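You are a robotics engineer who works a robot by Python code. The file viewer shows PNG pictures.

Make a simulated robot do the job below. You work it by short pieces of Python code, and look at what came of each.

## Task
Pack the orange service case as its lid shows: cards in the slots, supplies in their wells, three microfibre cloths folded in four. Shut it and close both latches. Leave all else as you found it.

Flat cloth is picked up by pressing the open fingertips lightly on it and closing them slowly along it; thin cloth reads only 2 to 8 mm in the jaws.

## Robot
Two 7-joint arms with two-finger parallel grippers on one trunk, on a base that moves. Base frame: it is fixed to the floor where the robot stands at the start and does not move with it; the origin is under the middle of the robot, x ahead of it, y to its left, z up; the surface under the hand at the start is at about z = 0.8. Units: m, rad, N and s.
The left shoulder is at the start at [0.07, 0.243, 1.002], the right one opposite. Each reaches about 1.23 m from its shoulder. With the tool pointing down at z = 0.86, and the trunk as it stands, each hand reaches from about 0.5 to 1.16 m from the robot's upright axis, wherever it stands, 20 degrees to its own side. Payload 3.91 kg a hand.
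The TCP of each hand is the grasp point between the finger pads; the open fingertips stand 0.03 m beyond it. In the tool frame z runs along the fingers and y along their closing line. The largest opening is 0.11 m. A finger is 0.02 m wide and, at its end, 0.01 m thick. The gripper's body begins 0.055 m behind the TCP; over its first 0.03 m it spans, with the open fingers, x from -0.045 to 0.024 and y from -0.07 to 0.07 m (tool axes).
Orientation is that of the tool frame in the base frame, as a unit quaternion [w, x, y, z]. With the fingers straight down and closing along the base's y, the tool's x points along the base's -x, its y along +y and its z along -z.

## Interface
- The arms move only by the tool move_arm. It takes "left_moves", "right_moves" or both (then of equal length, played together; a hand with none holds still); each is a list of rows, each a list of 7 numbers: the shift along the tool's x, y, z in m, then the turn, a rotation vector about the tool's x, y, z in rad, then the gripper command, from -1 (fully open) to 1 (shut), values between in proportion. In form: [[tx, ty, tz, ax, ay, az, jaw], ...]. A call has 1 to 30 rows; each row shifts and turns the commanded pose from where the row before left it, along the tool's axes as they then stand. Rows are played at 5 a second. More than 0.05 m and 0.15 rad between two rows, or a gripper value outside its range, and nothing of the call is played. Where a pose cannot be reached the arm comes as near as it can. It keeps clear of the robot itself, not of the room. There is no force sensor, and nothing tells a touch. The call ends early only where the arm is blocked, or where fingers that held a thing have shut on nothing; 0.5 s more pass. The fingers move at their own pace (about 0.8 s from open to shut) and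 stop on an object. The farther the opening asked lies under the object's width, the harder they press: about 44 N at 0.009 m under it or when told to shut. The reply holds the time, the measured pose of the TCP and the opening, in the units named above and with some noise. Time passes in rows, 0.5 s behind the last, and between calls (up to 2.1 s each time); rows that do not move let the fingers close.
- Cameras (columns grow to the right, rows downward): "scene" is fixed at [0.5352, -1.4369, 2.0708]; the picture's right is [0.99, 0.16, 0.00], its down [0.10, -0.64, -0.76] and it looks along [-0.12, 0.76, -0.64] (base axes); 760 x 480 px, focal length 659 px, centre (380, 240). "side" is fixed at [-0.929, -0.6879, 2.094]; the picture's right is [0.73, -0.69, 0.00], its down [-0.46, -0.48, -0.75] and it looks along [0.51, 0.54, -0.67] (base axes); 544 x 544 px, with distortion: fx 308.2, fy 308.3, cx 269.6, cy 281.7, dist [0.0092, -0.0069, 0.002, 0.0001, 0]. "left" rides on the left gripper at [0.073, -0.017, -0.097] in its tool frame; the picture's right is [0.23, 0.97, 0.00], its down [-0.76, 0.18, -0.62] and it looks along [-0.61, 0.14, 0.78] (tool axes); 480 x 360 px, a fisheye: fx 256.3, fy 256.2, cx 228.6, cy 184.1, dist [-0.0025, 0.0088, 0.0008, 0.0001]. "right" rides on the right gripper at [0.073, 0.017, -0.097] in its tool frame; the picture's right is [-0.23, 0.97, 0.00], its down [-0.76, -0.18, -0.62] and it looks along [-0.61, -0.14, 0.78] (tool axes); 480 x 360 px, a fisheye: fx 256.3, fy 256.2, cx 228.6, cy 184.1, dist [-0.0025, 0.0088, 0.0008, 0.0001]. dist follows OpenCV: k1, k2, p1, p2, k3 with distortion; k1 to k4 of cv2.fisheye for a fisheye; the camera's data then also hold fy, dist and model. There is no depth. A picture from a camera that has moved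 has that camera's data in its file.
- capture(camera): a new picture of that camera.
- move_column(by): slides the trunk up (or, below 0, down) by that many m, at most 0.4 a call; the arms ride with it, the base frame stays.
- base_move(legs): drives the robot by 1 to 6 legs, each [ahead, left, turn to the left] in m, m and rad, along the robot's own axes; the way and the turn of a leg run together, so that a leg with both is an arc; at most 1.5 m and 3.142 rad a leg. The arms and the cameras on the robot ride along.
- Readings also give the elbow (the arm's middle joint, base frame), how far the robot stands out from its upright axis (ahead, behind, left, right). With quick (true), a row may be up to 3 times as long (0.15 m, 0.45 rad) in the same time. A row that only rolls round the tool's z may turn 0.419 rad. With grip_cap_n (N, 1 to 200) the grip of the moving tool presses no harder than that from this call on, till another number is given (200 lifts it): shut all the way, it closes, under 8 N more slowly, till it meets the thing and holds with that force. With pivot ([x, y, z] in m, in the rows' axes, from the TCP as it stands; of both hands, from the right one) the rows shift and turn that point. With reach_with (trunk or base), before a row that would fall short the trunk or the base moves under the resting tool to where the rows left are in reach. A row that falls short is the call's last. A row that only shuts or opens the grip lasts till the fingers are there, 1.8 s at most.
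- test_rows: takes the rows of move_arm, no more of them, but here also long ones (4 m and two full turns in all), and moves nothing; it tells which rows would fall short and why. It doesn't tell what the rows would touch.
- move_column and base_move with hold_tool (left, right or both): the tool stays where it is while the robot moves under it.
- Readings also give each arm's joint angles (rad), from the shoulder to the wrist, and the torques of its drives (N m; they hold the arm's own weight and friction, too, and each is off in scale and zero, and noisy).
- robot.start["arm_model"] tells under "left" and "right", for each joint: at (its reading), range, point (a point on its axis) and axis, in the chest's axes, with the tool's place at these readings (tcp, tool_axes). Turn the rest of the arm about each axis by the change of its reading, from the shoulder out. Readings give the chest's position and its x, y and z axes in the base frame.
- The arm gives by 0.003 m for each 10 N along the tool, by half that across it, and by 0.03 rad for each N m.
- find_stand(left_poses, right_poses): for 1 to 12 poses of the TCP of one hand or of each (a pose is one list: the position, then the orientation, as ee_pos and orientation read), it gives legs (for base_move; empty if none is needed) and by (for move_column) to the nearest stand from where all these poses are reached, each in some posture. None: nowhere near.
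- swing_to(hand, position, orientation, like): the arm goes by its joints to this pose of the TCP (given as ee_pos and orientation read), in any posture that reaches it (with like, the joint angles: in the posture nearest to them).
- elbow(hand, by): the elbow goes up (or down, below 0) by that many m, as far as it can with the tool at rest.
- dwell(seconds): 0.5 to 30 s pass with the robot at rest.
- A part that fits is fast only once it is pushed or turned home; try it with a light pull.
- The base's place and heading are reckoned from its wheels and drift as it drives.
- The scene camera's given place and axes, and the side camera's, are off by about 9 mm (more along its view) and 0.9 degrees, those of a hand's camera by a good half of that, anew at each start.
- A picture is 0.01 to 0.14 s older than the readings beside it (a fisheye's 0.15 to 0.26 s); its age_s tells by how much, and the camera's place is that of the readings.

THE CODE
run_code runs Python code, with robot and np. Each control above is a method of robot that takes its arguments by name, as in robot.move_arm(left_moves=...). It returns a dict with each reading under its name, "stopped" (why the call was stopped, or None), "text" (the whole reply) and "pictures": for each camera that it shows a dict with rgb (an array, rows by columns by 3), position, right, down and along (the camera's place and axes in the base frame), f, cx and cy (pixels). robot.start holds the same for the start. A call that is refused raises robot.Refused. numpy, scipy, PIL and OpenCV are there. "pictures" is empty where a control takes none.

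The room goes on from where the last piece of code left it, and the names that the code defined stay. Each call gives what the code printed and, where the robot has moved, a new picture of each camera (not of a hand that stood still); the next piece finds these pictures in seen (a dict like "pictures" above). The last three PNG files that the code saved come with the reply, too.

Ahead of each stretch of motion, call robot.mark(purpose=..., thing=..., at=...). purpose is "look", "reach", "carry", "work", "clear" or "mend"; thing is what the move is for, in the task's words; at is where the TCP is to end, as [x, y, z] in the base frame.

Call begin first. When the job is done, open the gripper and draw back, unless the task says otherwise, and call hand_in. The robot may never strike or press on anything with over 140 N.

Request:
begin()

```text
The code runs in /workdir/runs/start0.
time_s: 0.0
left_ee_pos: [0.8773, -0.0033, 0.9788]
left_orientation: [0.0, 0.0, 1.0, 0.001]
left_grip_width: 0.1102
left_joint angles: [1.47, 0.288, -1.056, 1.377, 1.356, -2.018, 1.011]
left_joint torques: [56.45, -2.49, 21.53, 2.24, 0.26, -0.01, -0.19]
left_elbow: [0.597, 0.365, 0.967]
right_ee_pos: [0.5711, -0.4703, 0.9423]
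right_orientation: [-0.002, 0.002, 1.0, 0.001]
right_grip_width: 0.1102
right_joint angles: [0.883, 1.299, -0.485, 2.159, -1.491, 2.007, -2.356]
right_joint torques: [25.22, 24.88, 13.58, 0.29, -0.21, -0.16, 0.09]
right_elbow: [0.216, -0.759, 0.924]
trunk travel left (down, up): [-0.447, 0.493]
robot x, y, heading: [-0.0049, 0.0035, -0.004]
stands out: [0.94, 0.27, 0.46, 0.86]
chest position: [0.0093, -0.0036, 1.0013]
chest axes: [[1.0, 0.0, -0.0092], [0.0, 1.0, 0.0036], [0.0092, -0.0036, 1.0]]
at 0 s; pictures: scene, right, left, side
```

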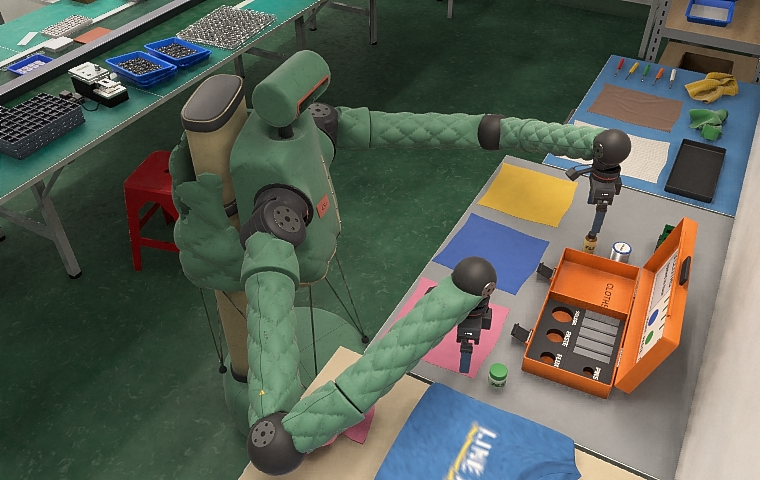

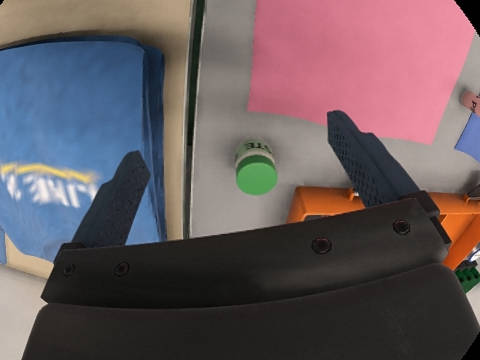

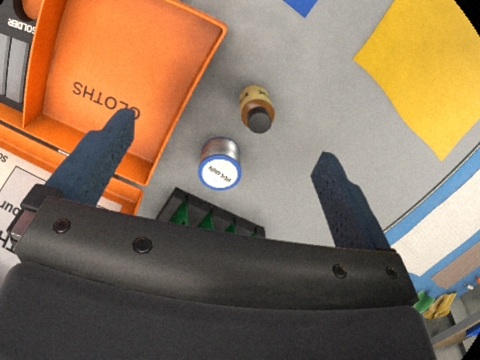

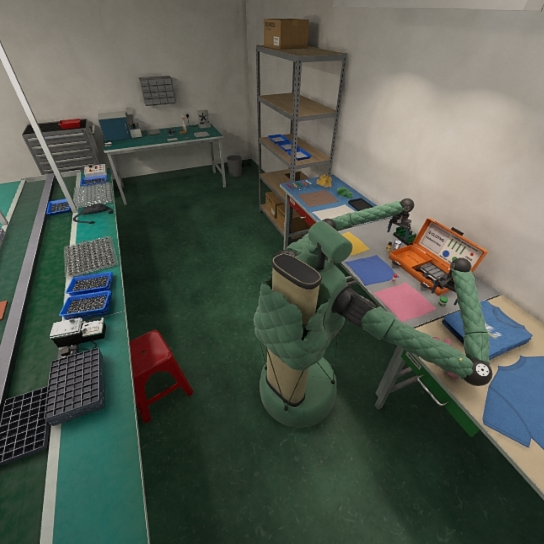

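```python
import numpy as np, cv2, os
from PIL import Image
S=robot.start
print(S.keys())
for k,v in S['pictures'].items():
    print(k,{a:(b if a!='rgb' else b.shape) for a,b in v.items()})
print(S['arm_model'])
def crop(pic,box,sc,name):
    im=Image.fromarray(pic['rgb'] if isinstance(pic,dict) else pic).crop(box)
    im=im.resize((int(im.width*sc),int(im.height*sc)),Image.LANCZOS); im.save(name)
crop(S['pictures']['scene'],(480,170,740,430),4,'a.png')
crop(S['pictures']['side'],(330,170,510,350),6,'b.png')
crop(S['pictures']['left'],(0,0,480,360),2.5,'c.png')
```

```text
dict_keys(['stopped', 'text', 'time_s', 'left_ee_pos', 'left_orientation', 'left_grip_width', 'left_joint angles', 'left_joint torques', 'left_elbow', 'right_ee_pos', 'right_orientation', 'right_grip_width', 'right_joint angles', 'right_joint torques', 'right_elbow', 'trunk travel left (down, up)', 'robot x, y, heading', 'stands out', 'chest position', 'chest axes', 'pictures', 'arm_model'])
scene {'position': array([ 0.5352, -1.4369,  2.0708]), 'right': array([0.9877, 0.1561, 0.    ]), 'down': array([ 0.1006, -0.6363, -0.7648]), 'along': array([-0.1194,  0.7555, -0.6442]), 'f': 659.4, 'cx': 380.0, 'cy': 240.0, 'age_s': 0.045, 'rgb': (480, 760, 3)}
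right {'position': array([ 0.4984, -0.4536,  1.04  ]), 'right': array([2.306e-01, 9.730e-01, 9.000e-04]), 'down': array([ 0.7629, -0.1815,  0.6206]), 'along': array([ 0.6039, -0.1424, -0.7842]), 'f': 256.3, 'cx': 228.6, 'cy': 184.1, 'fy': 256.2, 'dist': array([-0.0025,  0.0088,  0.0008,  0.0001]), 'model': 'fisheye', 'age_s': 0.17, 'rgb': (360, 480, 3)}
left {'position': array([ 0.8048, -0.0208,  1.0763]), 'right': array([-0.2271,  0.9739,  0.0019]), 'down': array([0.7621, 0.1765, 0.623 ]), 'along': array([ 0.6064,  0.1429, -0.7823]), 'f': 256.3, 'cx': 228.6, 'cy': 184.1, 'fy': 256.2, 'dist': array([-0.0025,  0.0088,  0.0008,  0.0001]), 'model': 'fisheye', 'age_s': 0.225, 'rgb': (360, 480, 3)}
side {'position': array([-0.929 , -0.6879,  2.094 ]), 'right': array([ 0.7264, -0.6873,  0.    ]), 'down': array([-0.4572, -0.4832, -0.7467]), 'along': array([ 0.5132,  0.5424, -0.6652]), 'f': 308.2, 'cx': 269.6, 'cy': 281.7, 'fy': 308.3, 'dist': array([ 0.0092, -0.0069,  0.002 ,  0.0001,  0.    ]), 'model': 'radial', 'age_s': 0.054, 'rgb': (544, 544, 3)}
{'left': {'at': [1.46887, 0.28868, -1.05662, 1.37654, 1.35612, -2.01673, 1.01124], 'range': [[-1.15192, 2.96706], [-0.40143, 2.56563], [-2.56563, 2.56563], [0.03491, 2.51327], [-2.86234, 2.86234], [-2.00713, 2.00713], [-3.00197, 3.00197]], 'point': [[0.0607, 0.1594, 0.0007], [0.0607, 0.2461, 0.0004], [0.2156, 0.2922, -0.0141], [0.5878, 0.3689, -0.0306], [0.6957, 0.2635, 0.0336], [0.8556, 0.0047, 0.1842], [0.8566, 0.0044, 0.1292]], 'axis': [[0.0, -1.0, 0.0036], [0.0925, 0.0035, 0.9957], [-0.9545, -0.2843, 0.0897], [0.0588, -0.4747, -0.8782], [-0.4711, 0.7624, -0.4436], [-0.8474, -0.5309, -0.0124], [-0.0178, 0.005, 0.9998]], 'slides': [False, False, False, False, False, False, False], 'tcp': [0.859, 0.0037, -0.0058], 'tool_axes': [[-0.9998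, -0.0002, -0.0178], [-0.0001, 1.0, -0.005], [0.0178, -0.005, -0.9998]]}, 'right': {'at': [0.88296, 1.298, -0.48555, 2.15932, -1.48999, 2.00748, -2.35654], 'range': [[-1.15192, 2.96706], [-0.40143, 2.56563], [-2.56563, 2.56563], [0.03491, 2.51327], [-2.86234, 2.86234], [-2.00713, 2.00713], [-3.00197, 3.00197]], 'point': [[0.0607, -0.1523, 0.0019], [0.0607, -0.2389, 0.0022], [0.0948, -0.3953, -0.0247], [0.2078, -0.7553, -0.0724], [0.3345, -0.6801, -0.0005], [0.5506, -0.4626, 0.1453], [0.5514, -0.4629, 0.0903]], 'axis': [[0.0, -1.0, 0.0036], [-0.6277, -0.0027, -0.7785], [0.2098, -0.9636, -0.1657], [-0.3701, -0.2351, 0.8988], [0.6364, 0.6407, 0.4296], [-0.7045, 0.7096, -0.0146], [0.0157, -0.0051, -0.9999]], 'slides': [False, False, False, False, False, False, False], 'tcp': [0.5535, -0.4636, -0.0447], 'tool_axes': [[-0.9999, 0.0032, -0.0157], [0.0032, 1.0, -0.005], [0.0157, -0.0051, -0.9999]]}}
at 0 s; pictures: a.png, b.png, c.png
```

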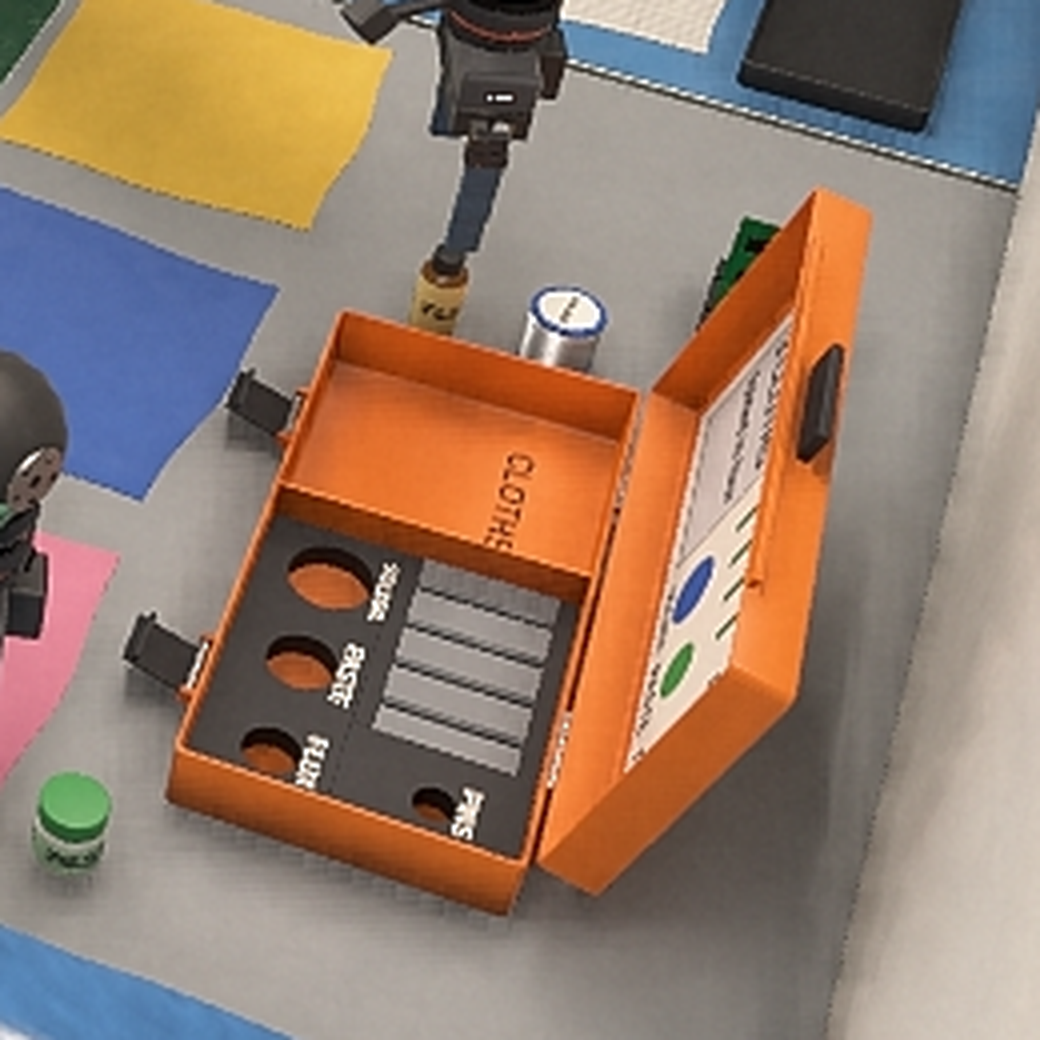

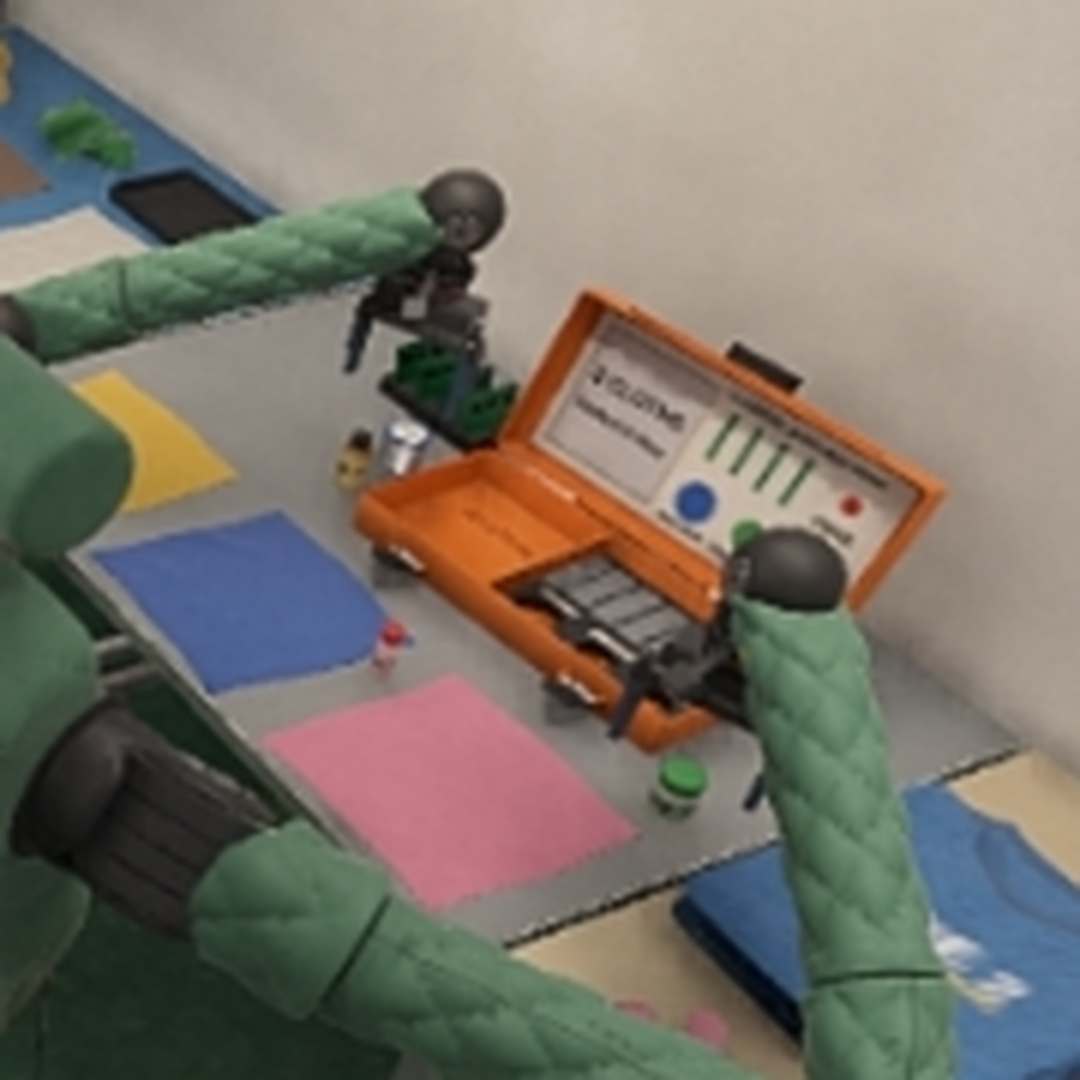

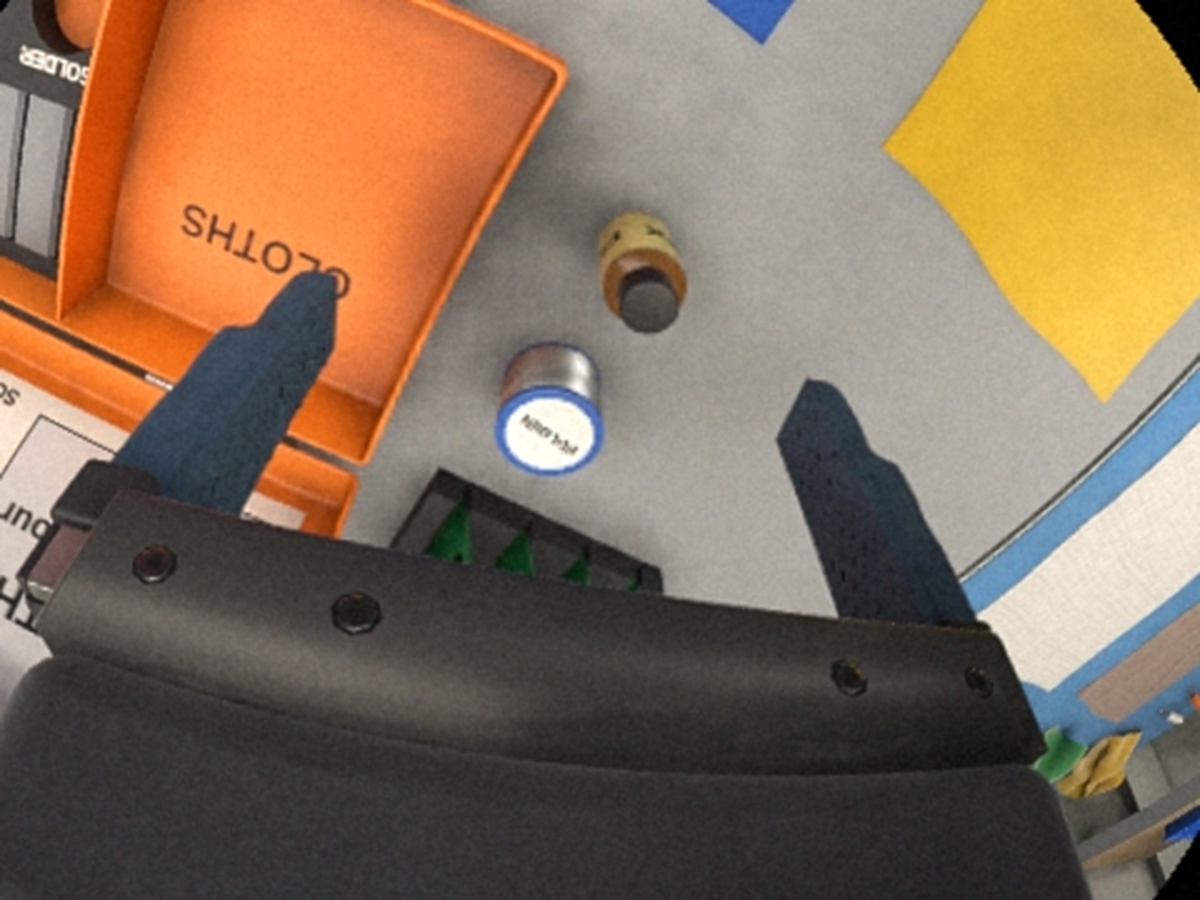

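```python
from scipy.spatial.transform import Rotation as Rot
from PIL import ImageDraw
def proj(p,P):
    P=np.asarray(P,float); sh=P.shape[:-1]; Q=P.reshape(-1,3)-p['position']
    X=Q@p['right'];Y=Q@p['down'];Z=Q@p['along']
    fy=p.get('fy',p['f']); m=p.get('model')
    if m=='fisheye':
        r=np.hypot(X,Y); th=np.arctan2(r,Z); k=p['dist']
        td=th*(1+k[0]*th**2+k[1]*th**4+k[2]*th**6+k[3]*th**8)
        s=td/np.maximum(r,1e-9); x=X*s;y=Y*s
    else:
        x=X/Z;y=Y/Z
        if m=='radial':
            k1,k2,p1,p2,k3=p['dist']; r2=x*x+y*y; f=1+k1*r2+k2*r2**2+k3*r2**3
            x,y=x*f+2*p1*x*y+p2*(r2+2*x*x), y*f+p1*(r2+2*y*y)+2*p2*x*y
    return np.stack([p['f']*x+p['cx'],fy*y+p['cy']],-1).reshape(sh+(2,))
def ray(p,u,v):
    fy=p.get('fy',p['f']); m=p.get('model')
    x=(u-p['cx'])/p['f']; y=(v-p['cy'])/fy
    if m=='fisheye':
        td=np.hypot(x,y); th=td; k=p['dist']
        for i in range(20): th=td/(1+k[0]*th**2+k[1]*th**4+k[2]*th**6+k[3]*th**8)
        s=np.sin(th)/max(td,1e-9); d=np.array([x*s,y*s,np.cos(th)])
    else:
        if m=='radial':
            k1,k2,p1,p2,k3=p['dist']; x0,y0=x,y
            for i in range(20):
                r2=x*x+y*y; f=1+k1*r2+k2*r2**2+k3*r2**3
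                x,y=(x0-2*p1*x*y-p2*(r2+2*x*x))/f,(y0-p1*(r2+2*y*y)-2*p2*x*y)/f
        d=np.array([x,y,1.])
    d=d[0]*p['right']+d[1]*p['down']+d[2]*p['along']
    return d/np.linalg.norm(d)
def hit(p,u,v,z):
    d=ray(p,u,v); return p['position']+d*(z-p['position'][2])/d[2]
def tri(obs):
    A=np.zeros((3,3));b=np.zeros(3)
    for p,u,v in obs:
        d=ray(p,u,v);M=np.eye(3)-np.outer(d,d);A+=M;b+=M@p['position']
    P=np.linalg.solve(A,b)
    return P,[np.round(proj(p,P)-np.array([u,v]),1) for p,u,v in obs]
def avg(cam,n=6):
    ps=[robot.capture(camera=cam)['pictures'][cam] for i in range(n)]
    p=dict(ps[-1]); p['rgb']=np.mean([q['rgb'].astype(float) for q in ps],0).round().astype(np.uint8)
    for k in ['position','right','down','along']: p[k]=np.mean([q[k] for q in ps],0)
    return p
def ortho(p,z,xr,yr,res=0.001,name=None,grid=0.05):
    # image: up=+x, left=+y
    xs=np.arange(xr[1],xr[0],-res); ys=np.arange(yr[1],yr[0],-res)
    X,Y=np.meshgrid(xs,ys,indexing='ij')
    uv=proj(p,np.stack([X,Y,np.full_like(X,z)],-1)).astype(np.float32)
    im=cv2.remap(p['rgb'],uv[...,0],uv[...,1],cv2.INTER_CUBIC)
    if name:
        I=Image.fromarray(im); d=ImageDraw.Draw(I,'RGBA')
        if grid:
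            for x in np.arange(np.ceil(xr[0]/grid)*grid,xr[1],grid):
                r=(xr[1]-x)/res; d.line([(0,r),(I.width,r)],fill=(0,255,255,70)); d.text((2,r),'%.3f'%x,fill=(255,255,0,255))
            for y in np.arange(np.ceil(yr[0]/grid)*grid,yr[1],grid):
                c=(yr[1]-y)/res; d.line([(c,0),(c,I.height)],fill=(0,255,255,70)); d.text((c+2,2),'%.3f'%y,fill=(255,255,0,255))
        I.save(name)
    return im
def zoom(p,box,sc,name,step=10,pts=None):
    im=Image.fromarray(p['rgb']).crop(box); im=im.resize((int(im.width*sc),int(im.height*sc)),Image.BICUBIC)
    d=ImageDraw.Draw(im,'RGBA')
    if step:
        for u in range(-(-box[0]//step)*step,box[2],step):
            c=(u-box[0]+.5)*sc; d.line([(c,0),(c,8)],fill=(255,255,0,255)); d.text((c+2,8),str(u),fill=(255,255,0,255))
        for v in range(-(-box[1]//step)*step,box[3],step):
            c=(v-box[1]+.5)*sc; d.line([(0,c),(8,c)],fill=(255,255,0,255)); d.text((10,c-4),str(v),fill=(255,255,0,255))
    if pts is not None:
        for u,v in proj(p,np.array(pts)).reshape(-1,2):
            c=(u-box[0]+.5)*sc; r=(v-box[1]+.5)*sc; d.ellipse([c-2,r-2,c+2,r+2],fill=(255,0,255,255))
    im.save(name)
P0={c:avg(c,8) for c in ['scene','side','left','right']}
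print(robot.capture(camera='scene')['text'][:300])
ortho(P0['scene'],0.8,(0.3,1.25),(-0.65,0.5),0.001,'a.png')
zoom(P0['side'],(405,210,495,290),12,'b.png')
zoom(P0['right'],(0,0,480,360),2.5,'c.png',step=20)
```

```text
taken
at 0 s; pictures: a.png, b.png, c.png
```

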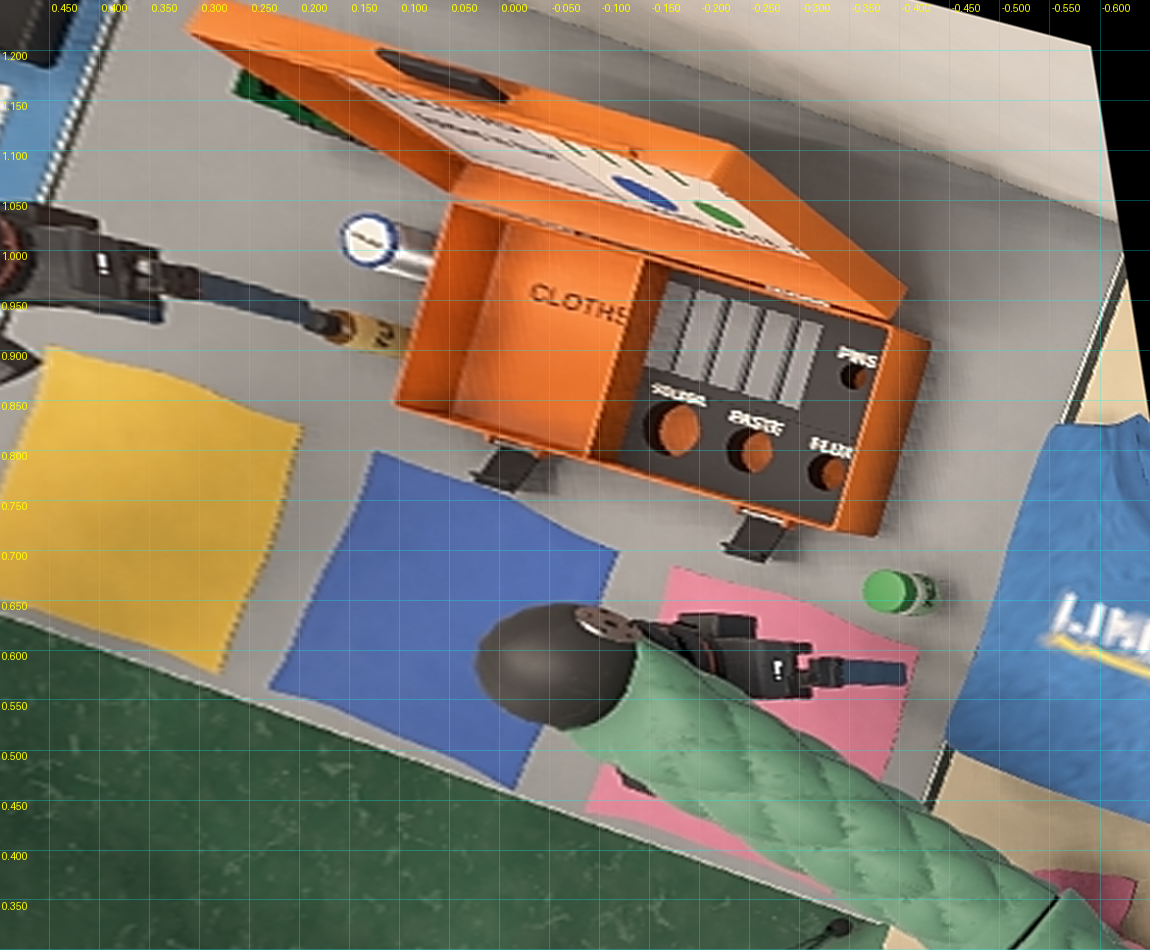

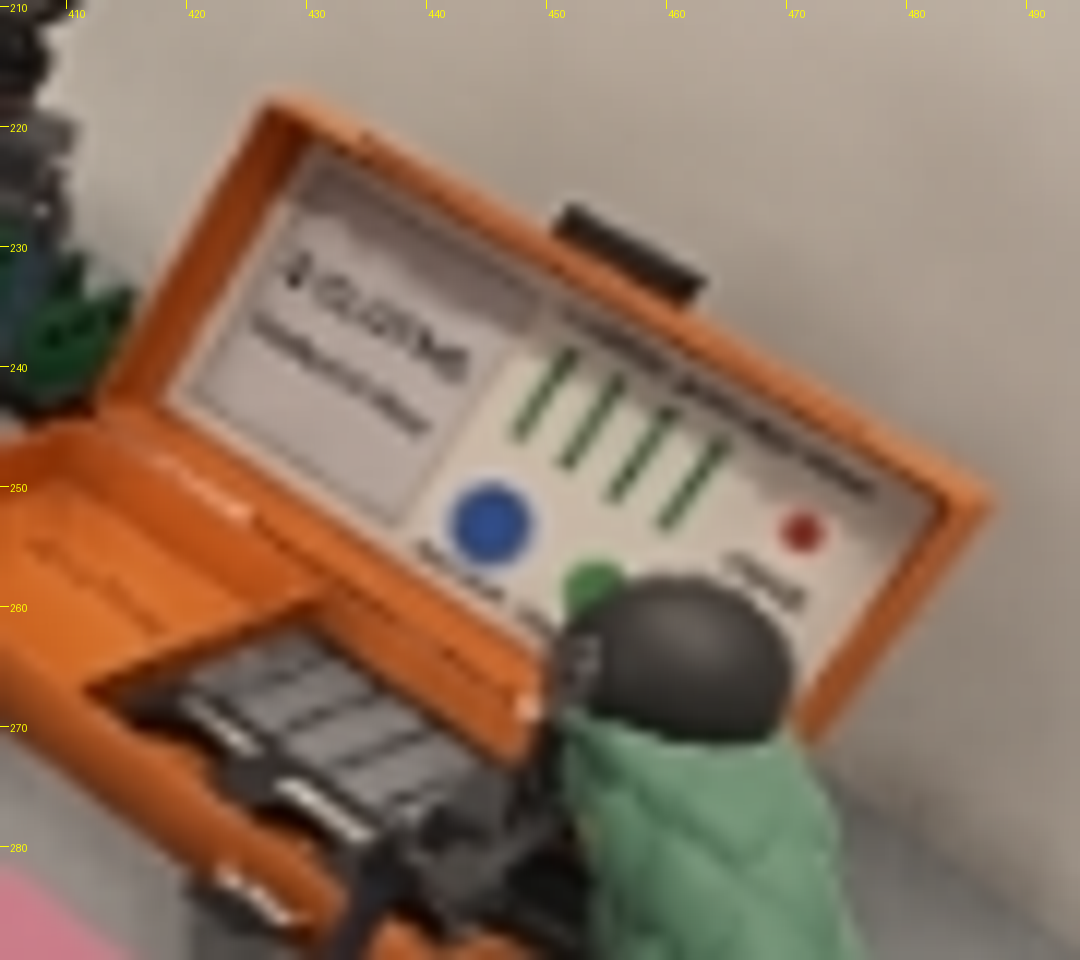

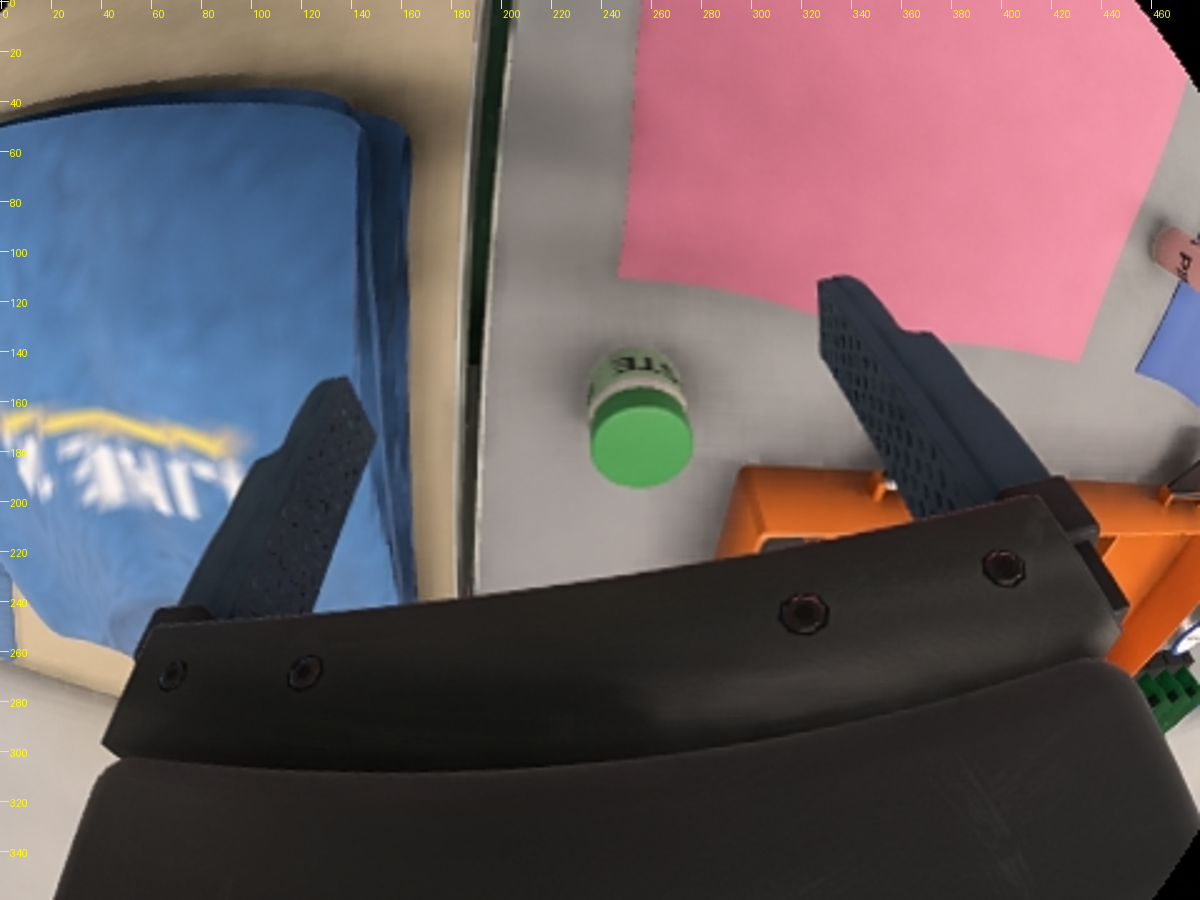

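```python
zoom(P0['scene'],(560,200,710,310),8,'a.png')
zoom(P0['scene'],(480,290,660,410),7,'b.png')
zoom(P0['side'],(340,215,460,330),10,'c.png')
```

```text
at 0 s; pictures: a.png, b.png, c.png
```

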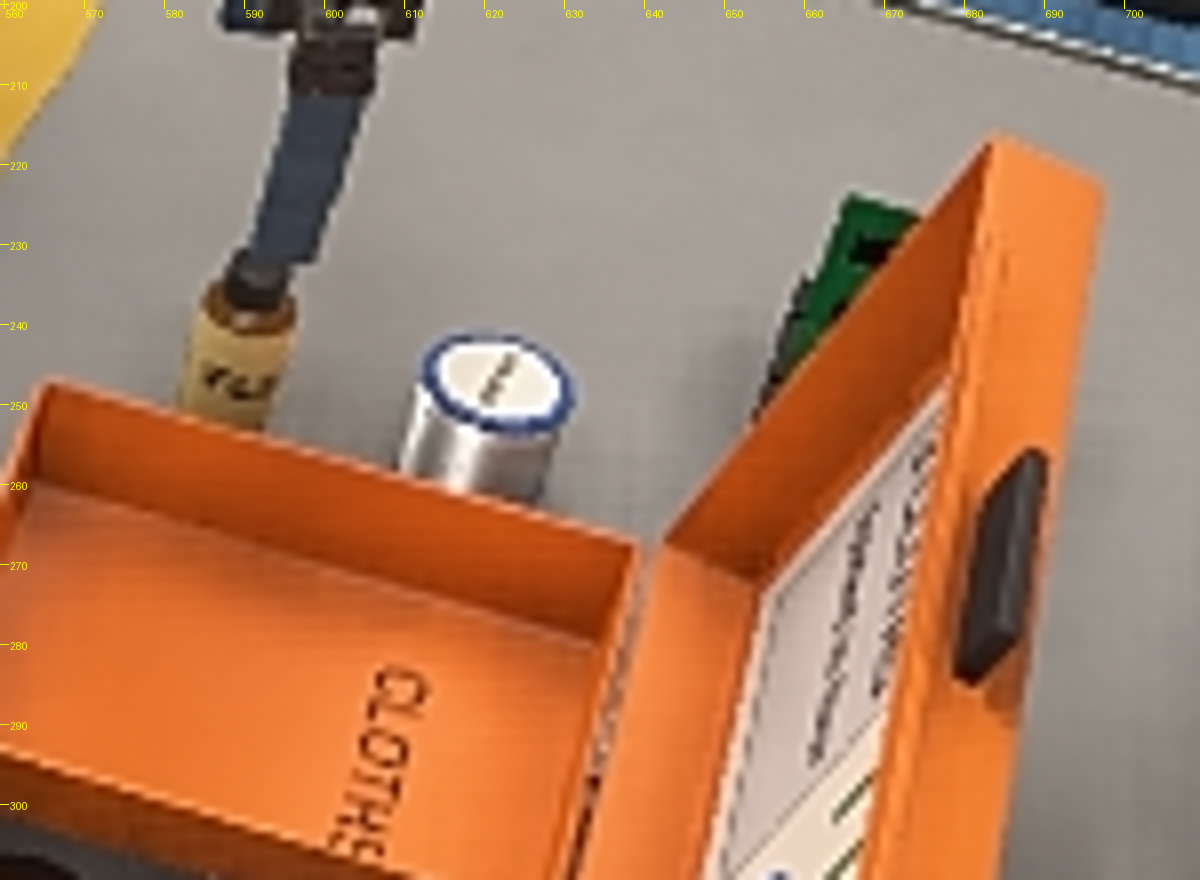

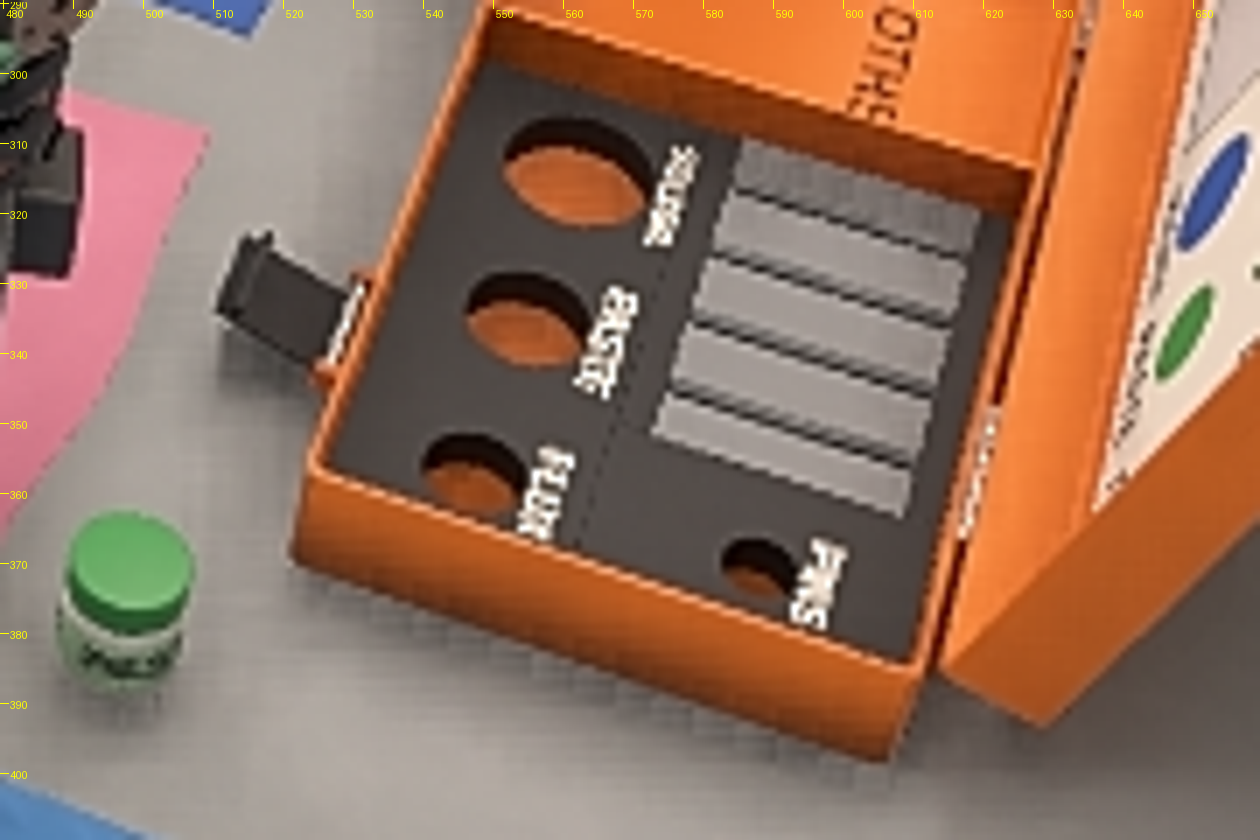

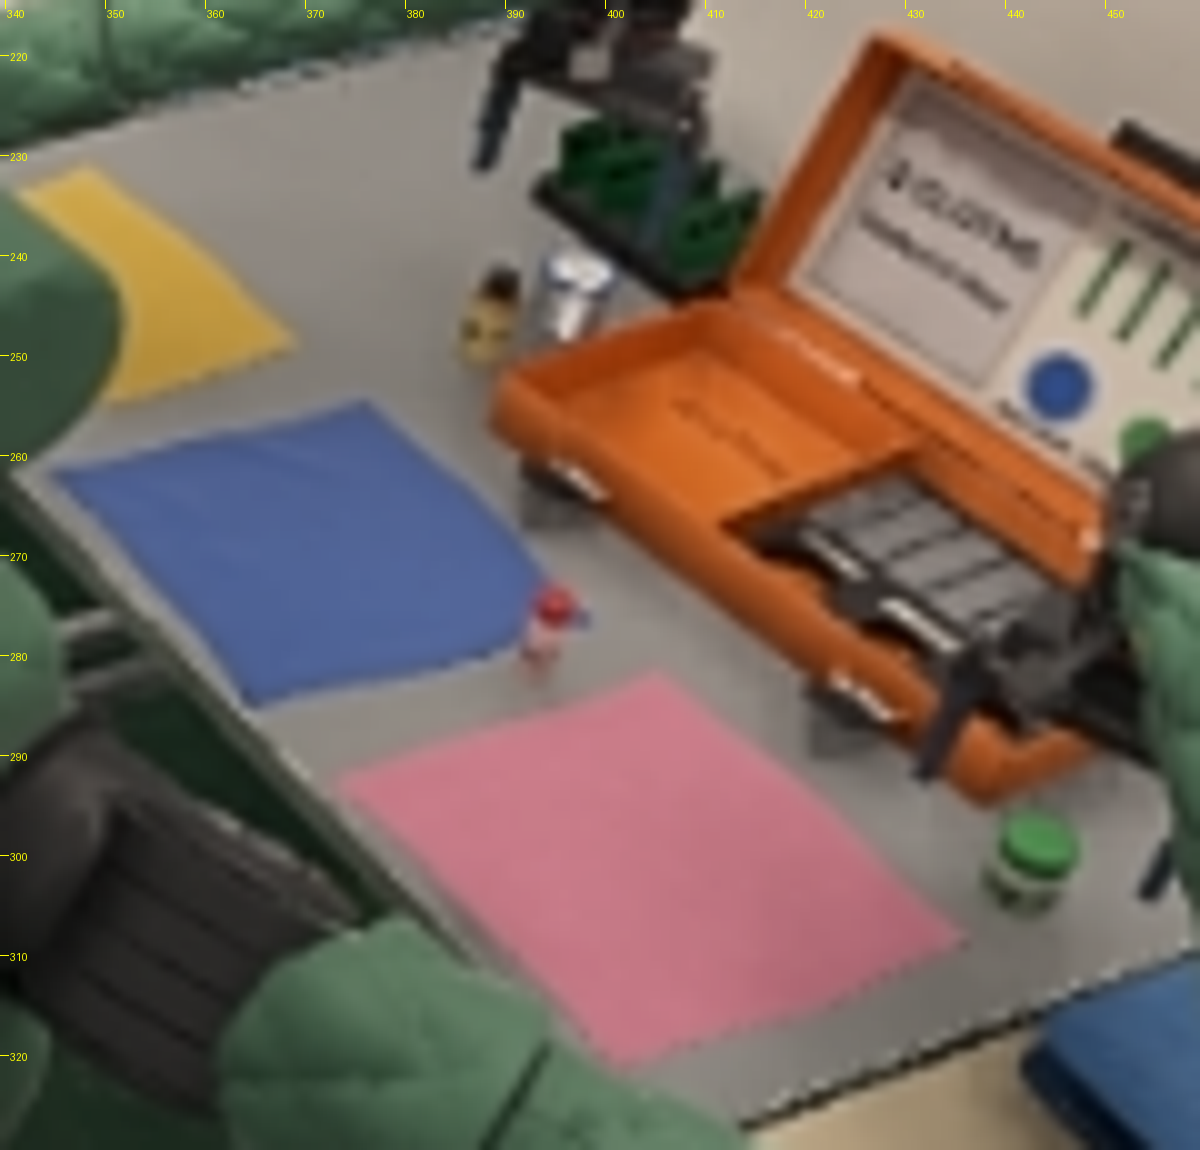

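```python
sc,sd,L0,R0=P0['scene'],P0['side'],P0['left'],P0['right']
np.set_printoptions(precision=4,suppress=True,linewidth=160)
obs={
'solder_top':[(sc,621.3,247.2),(L0,219.6,172),(sd,397,241)],
'flux_top':[(sc,591.5,233.3),(L0,259.3,121.3),(sd,389.6,242.3)],
'paste_top':[(sc,498.2,369.5),(R0,256,177.3),(sd,443.1,298.4)],
'caseFLtop':[(sc,565.2,247.3),(L0,226,27),(sd,389.5,252.2)],
'caseBLtop':[(sc,639,267.7),(L0,146,185)],
'blueFR':[(sc,515,294.8),(R0,454,147),(sd,398.5,276.3)],
'blueFL':[(sc,549.3,241.3),(L0,305,17.5),(sd,376,254.3)],
'yelFR':[(sc,557,227.5),(L0,353,59),(sd,369,249)],
'yelFL':[(sc,578,182.5),(L0,441.5,161),(sd,348,231)],
'pinkFL':[(sc,509.5,308),(R0,431,143.5),(sd,405,281.3)],
'pinkFR':[(R0,246.5,110),(sd,436,308.3)],
'caseFRbot':[(sc,521,369.8),(R0,296,185.5),(sd,437.7,295)],
'caseFRtop':[(sc,523.7,356),(R0,304,213)],
'lidL':[(sc,683,216.5),(sd,426.6,217.7)],
'lidR':[(sc,664,337),(sd,483.5,252)],
}
for k,o in obs.items(): print(k,*tri(o))
for P in [[.8773,-.0033-.055,.9488],[.8773,-.0033+.055,.9488],[.5711,-.4703-.055,.9123],[.5711,-.4703+.055,.9123]]:
    print(proj(sc,P),proj(sd,P),proj(L0,P),proj(R0,P))
zoom(L0,(120,140,300,260),6,'a.png')
zoom(R0,(380,60,480,300),5,'b.png')
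```

```text
solder_top [0.961  0.0104 0.8779] [array([-5.9,  5.3]), array([ 3.5, 13. ]), array([ 0.3, -1.2])]
flux_top [0.881  0.0261 0.9029] [array([-4.6,  5.6]), array([6.6, 7.5]), array([ 0.6, -1.9])]
paste_top [ 0.6421 -0.4551  0.865 ] [array([-4.8,  5.5]), array([8.4, 8.3]), array([-0.2, -1.2])]
caseFLtop [ 0.816  -0.0159  0.8786] [array([-3.2,  5.8]), array([5.2, 0.3]), array([ 0.3, -2.5])]
caseBLtop [ 0.9977 -0.0641  0.8816] [array([-5.8,  3.4]), array([ 1.4, 16.1])]
blueFR [ 0.6922 -0.1638  0.8154] [array([-1.8,  7.6]), array([8.8, 5.4]), array([-0.6, -0.7])]
blueFL [0.7861 0.0549 0.8349] [array([-1.9,  6.1]), array([ 9.6, -1. ]), array([ 0.5, -2. ])]
yelFR [0.8092 0.1226 0.8313] [array([-2.6,  6.8]), array([11.7,  3. ]), array([ 0.8, -1.8])]
yelFL [0.889  0.3643 0.8257] [array([-1.9,  8.3]), array([9.7, 8.1]), array([ 0.1, -0.8])]
pinkFL [ 0.6765 -0.2173  0.8179] [array([-2.4,  7.7]), array([9.6, 5.5]), array([-0.5, -0.9])]
pinkFR [ 0.59   -0.4579  0.8142] [array([-0., -0.]), array([-0., -0.])]
caseFRbot [ 0.7002 -0.4127  0.821 ] [array([-4.4,  5.9]), array([7.1, 7.8]), array([-0.4, -0.9])]
caseFRtop [ 0.7015 -0.4093  0.8678] [array([-3.9,  5.8]), array([11.8, 10. ])]
lidL [ 1.06   -0.0852  1.0715] [array([-2.9,  5.8]), array([-0.1, -2.4])]
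lidR [ 0.9562 -0.4773  1.0542] [array([-3.5,  6.8]), array([-0.5, -2.6])]
[591.612  245.8605] [403.25   240.0288] [135.8251 130.4394] [502.5827 277.3714]
[588.145  220.0436] [388.2344 233.3669] [314.6995 165.9226] [533.9807 258.3142]
[461.9261 382.6806] [453.4452 304.1035] [-141.29   -127.2616] [143.7474 166.8944]
[464.908  344.3602] [433.2064 293.6282] [-102.7743 -165.5961] [322.3292 130.6824]
at 0 s; pictures: a.png, b.png
```

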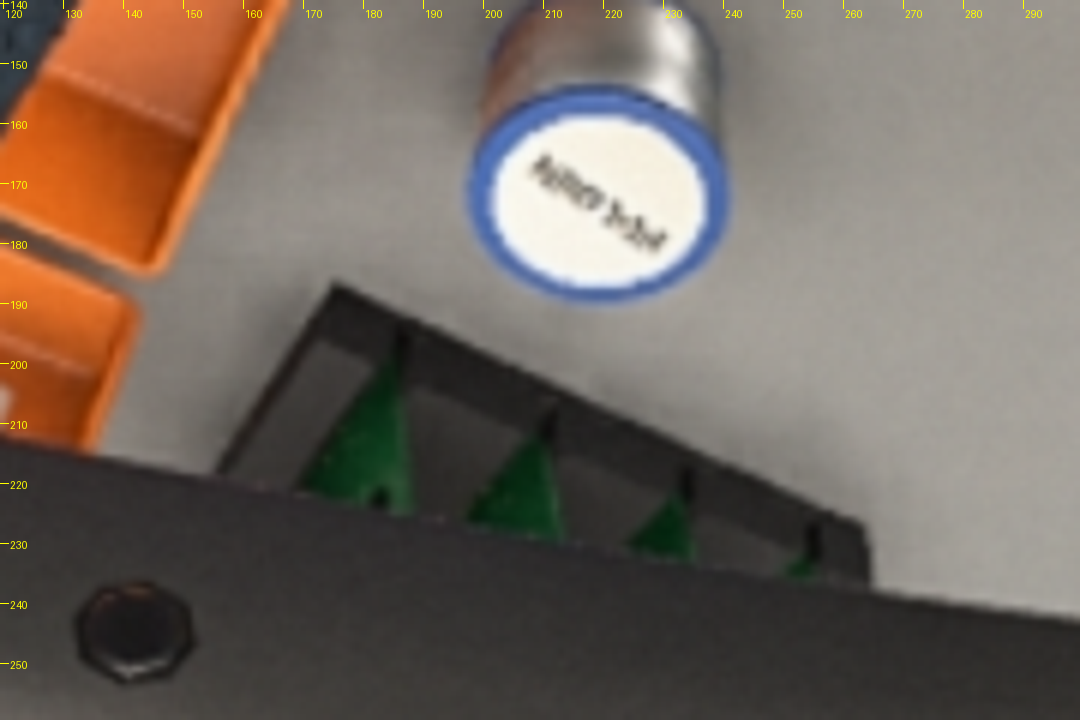

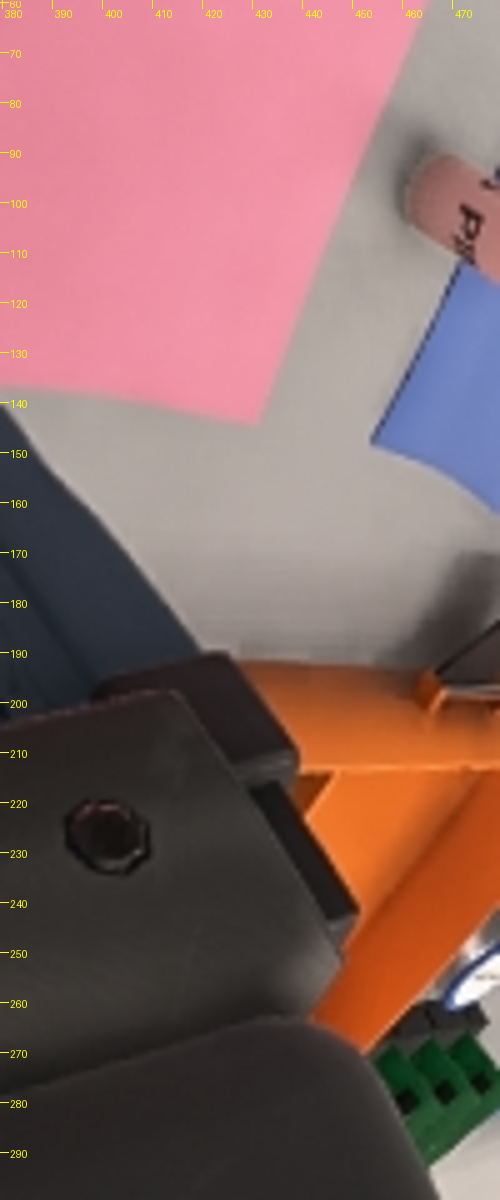

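```python
from scipy.optimize import least_squares
for c in P0: P0[c]['cam']=c
CAL={c:np.zeros(6) for c in P0}
def cal(p,e=None):
    if e is None: e=CAL[p['cam']]
    q=dict(p); B=np.stack([p['right'],p['down'],p['along']],1)
    U,_,Vt=np.linalg.svd(B); B=U@Vt
    q['position']=p['position']+B@e[:3]; B2=B@Rot.from_rotvec(e[3:]).as_matrix()
    q['right'],q['down'],q['along']=B2.T
    return q
zoom(sc,(440,320,500,390),12,'a.png')
zoom(L0,(90,90,150,160),12,'b.png')
zoom(L0,(295,135,365,205),12,'c.png')
```

```text
at 0 s; pictures: a.png, b.png, c.png
```

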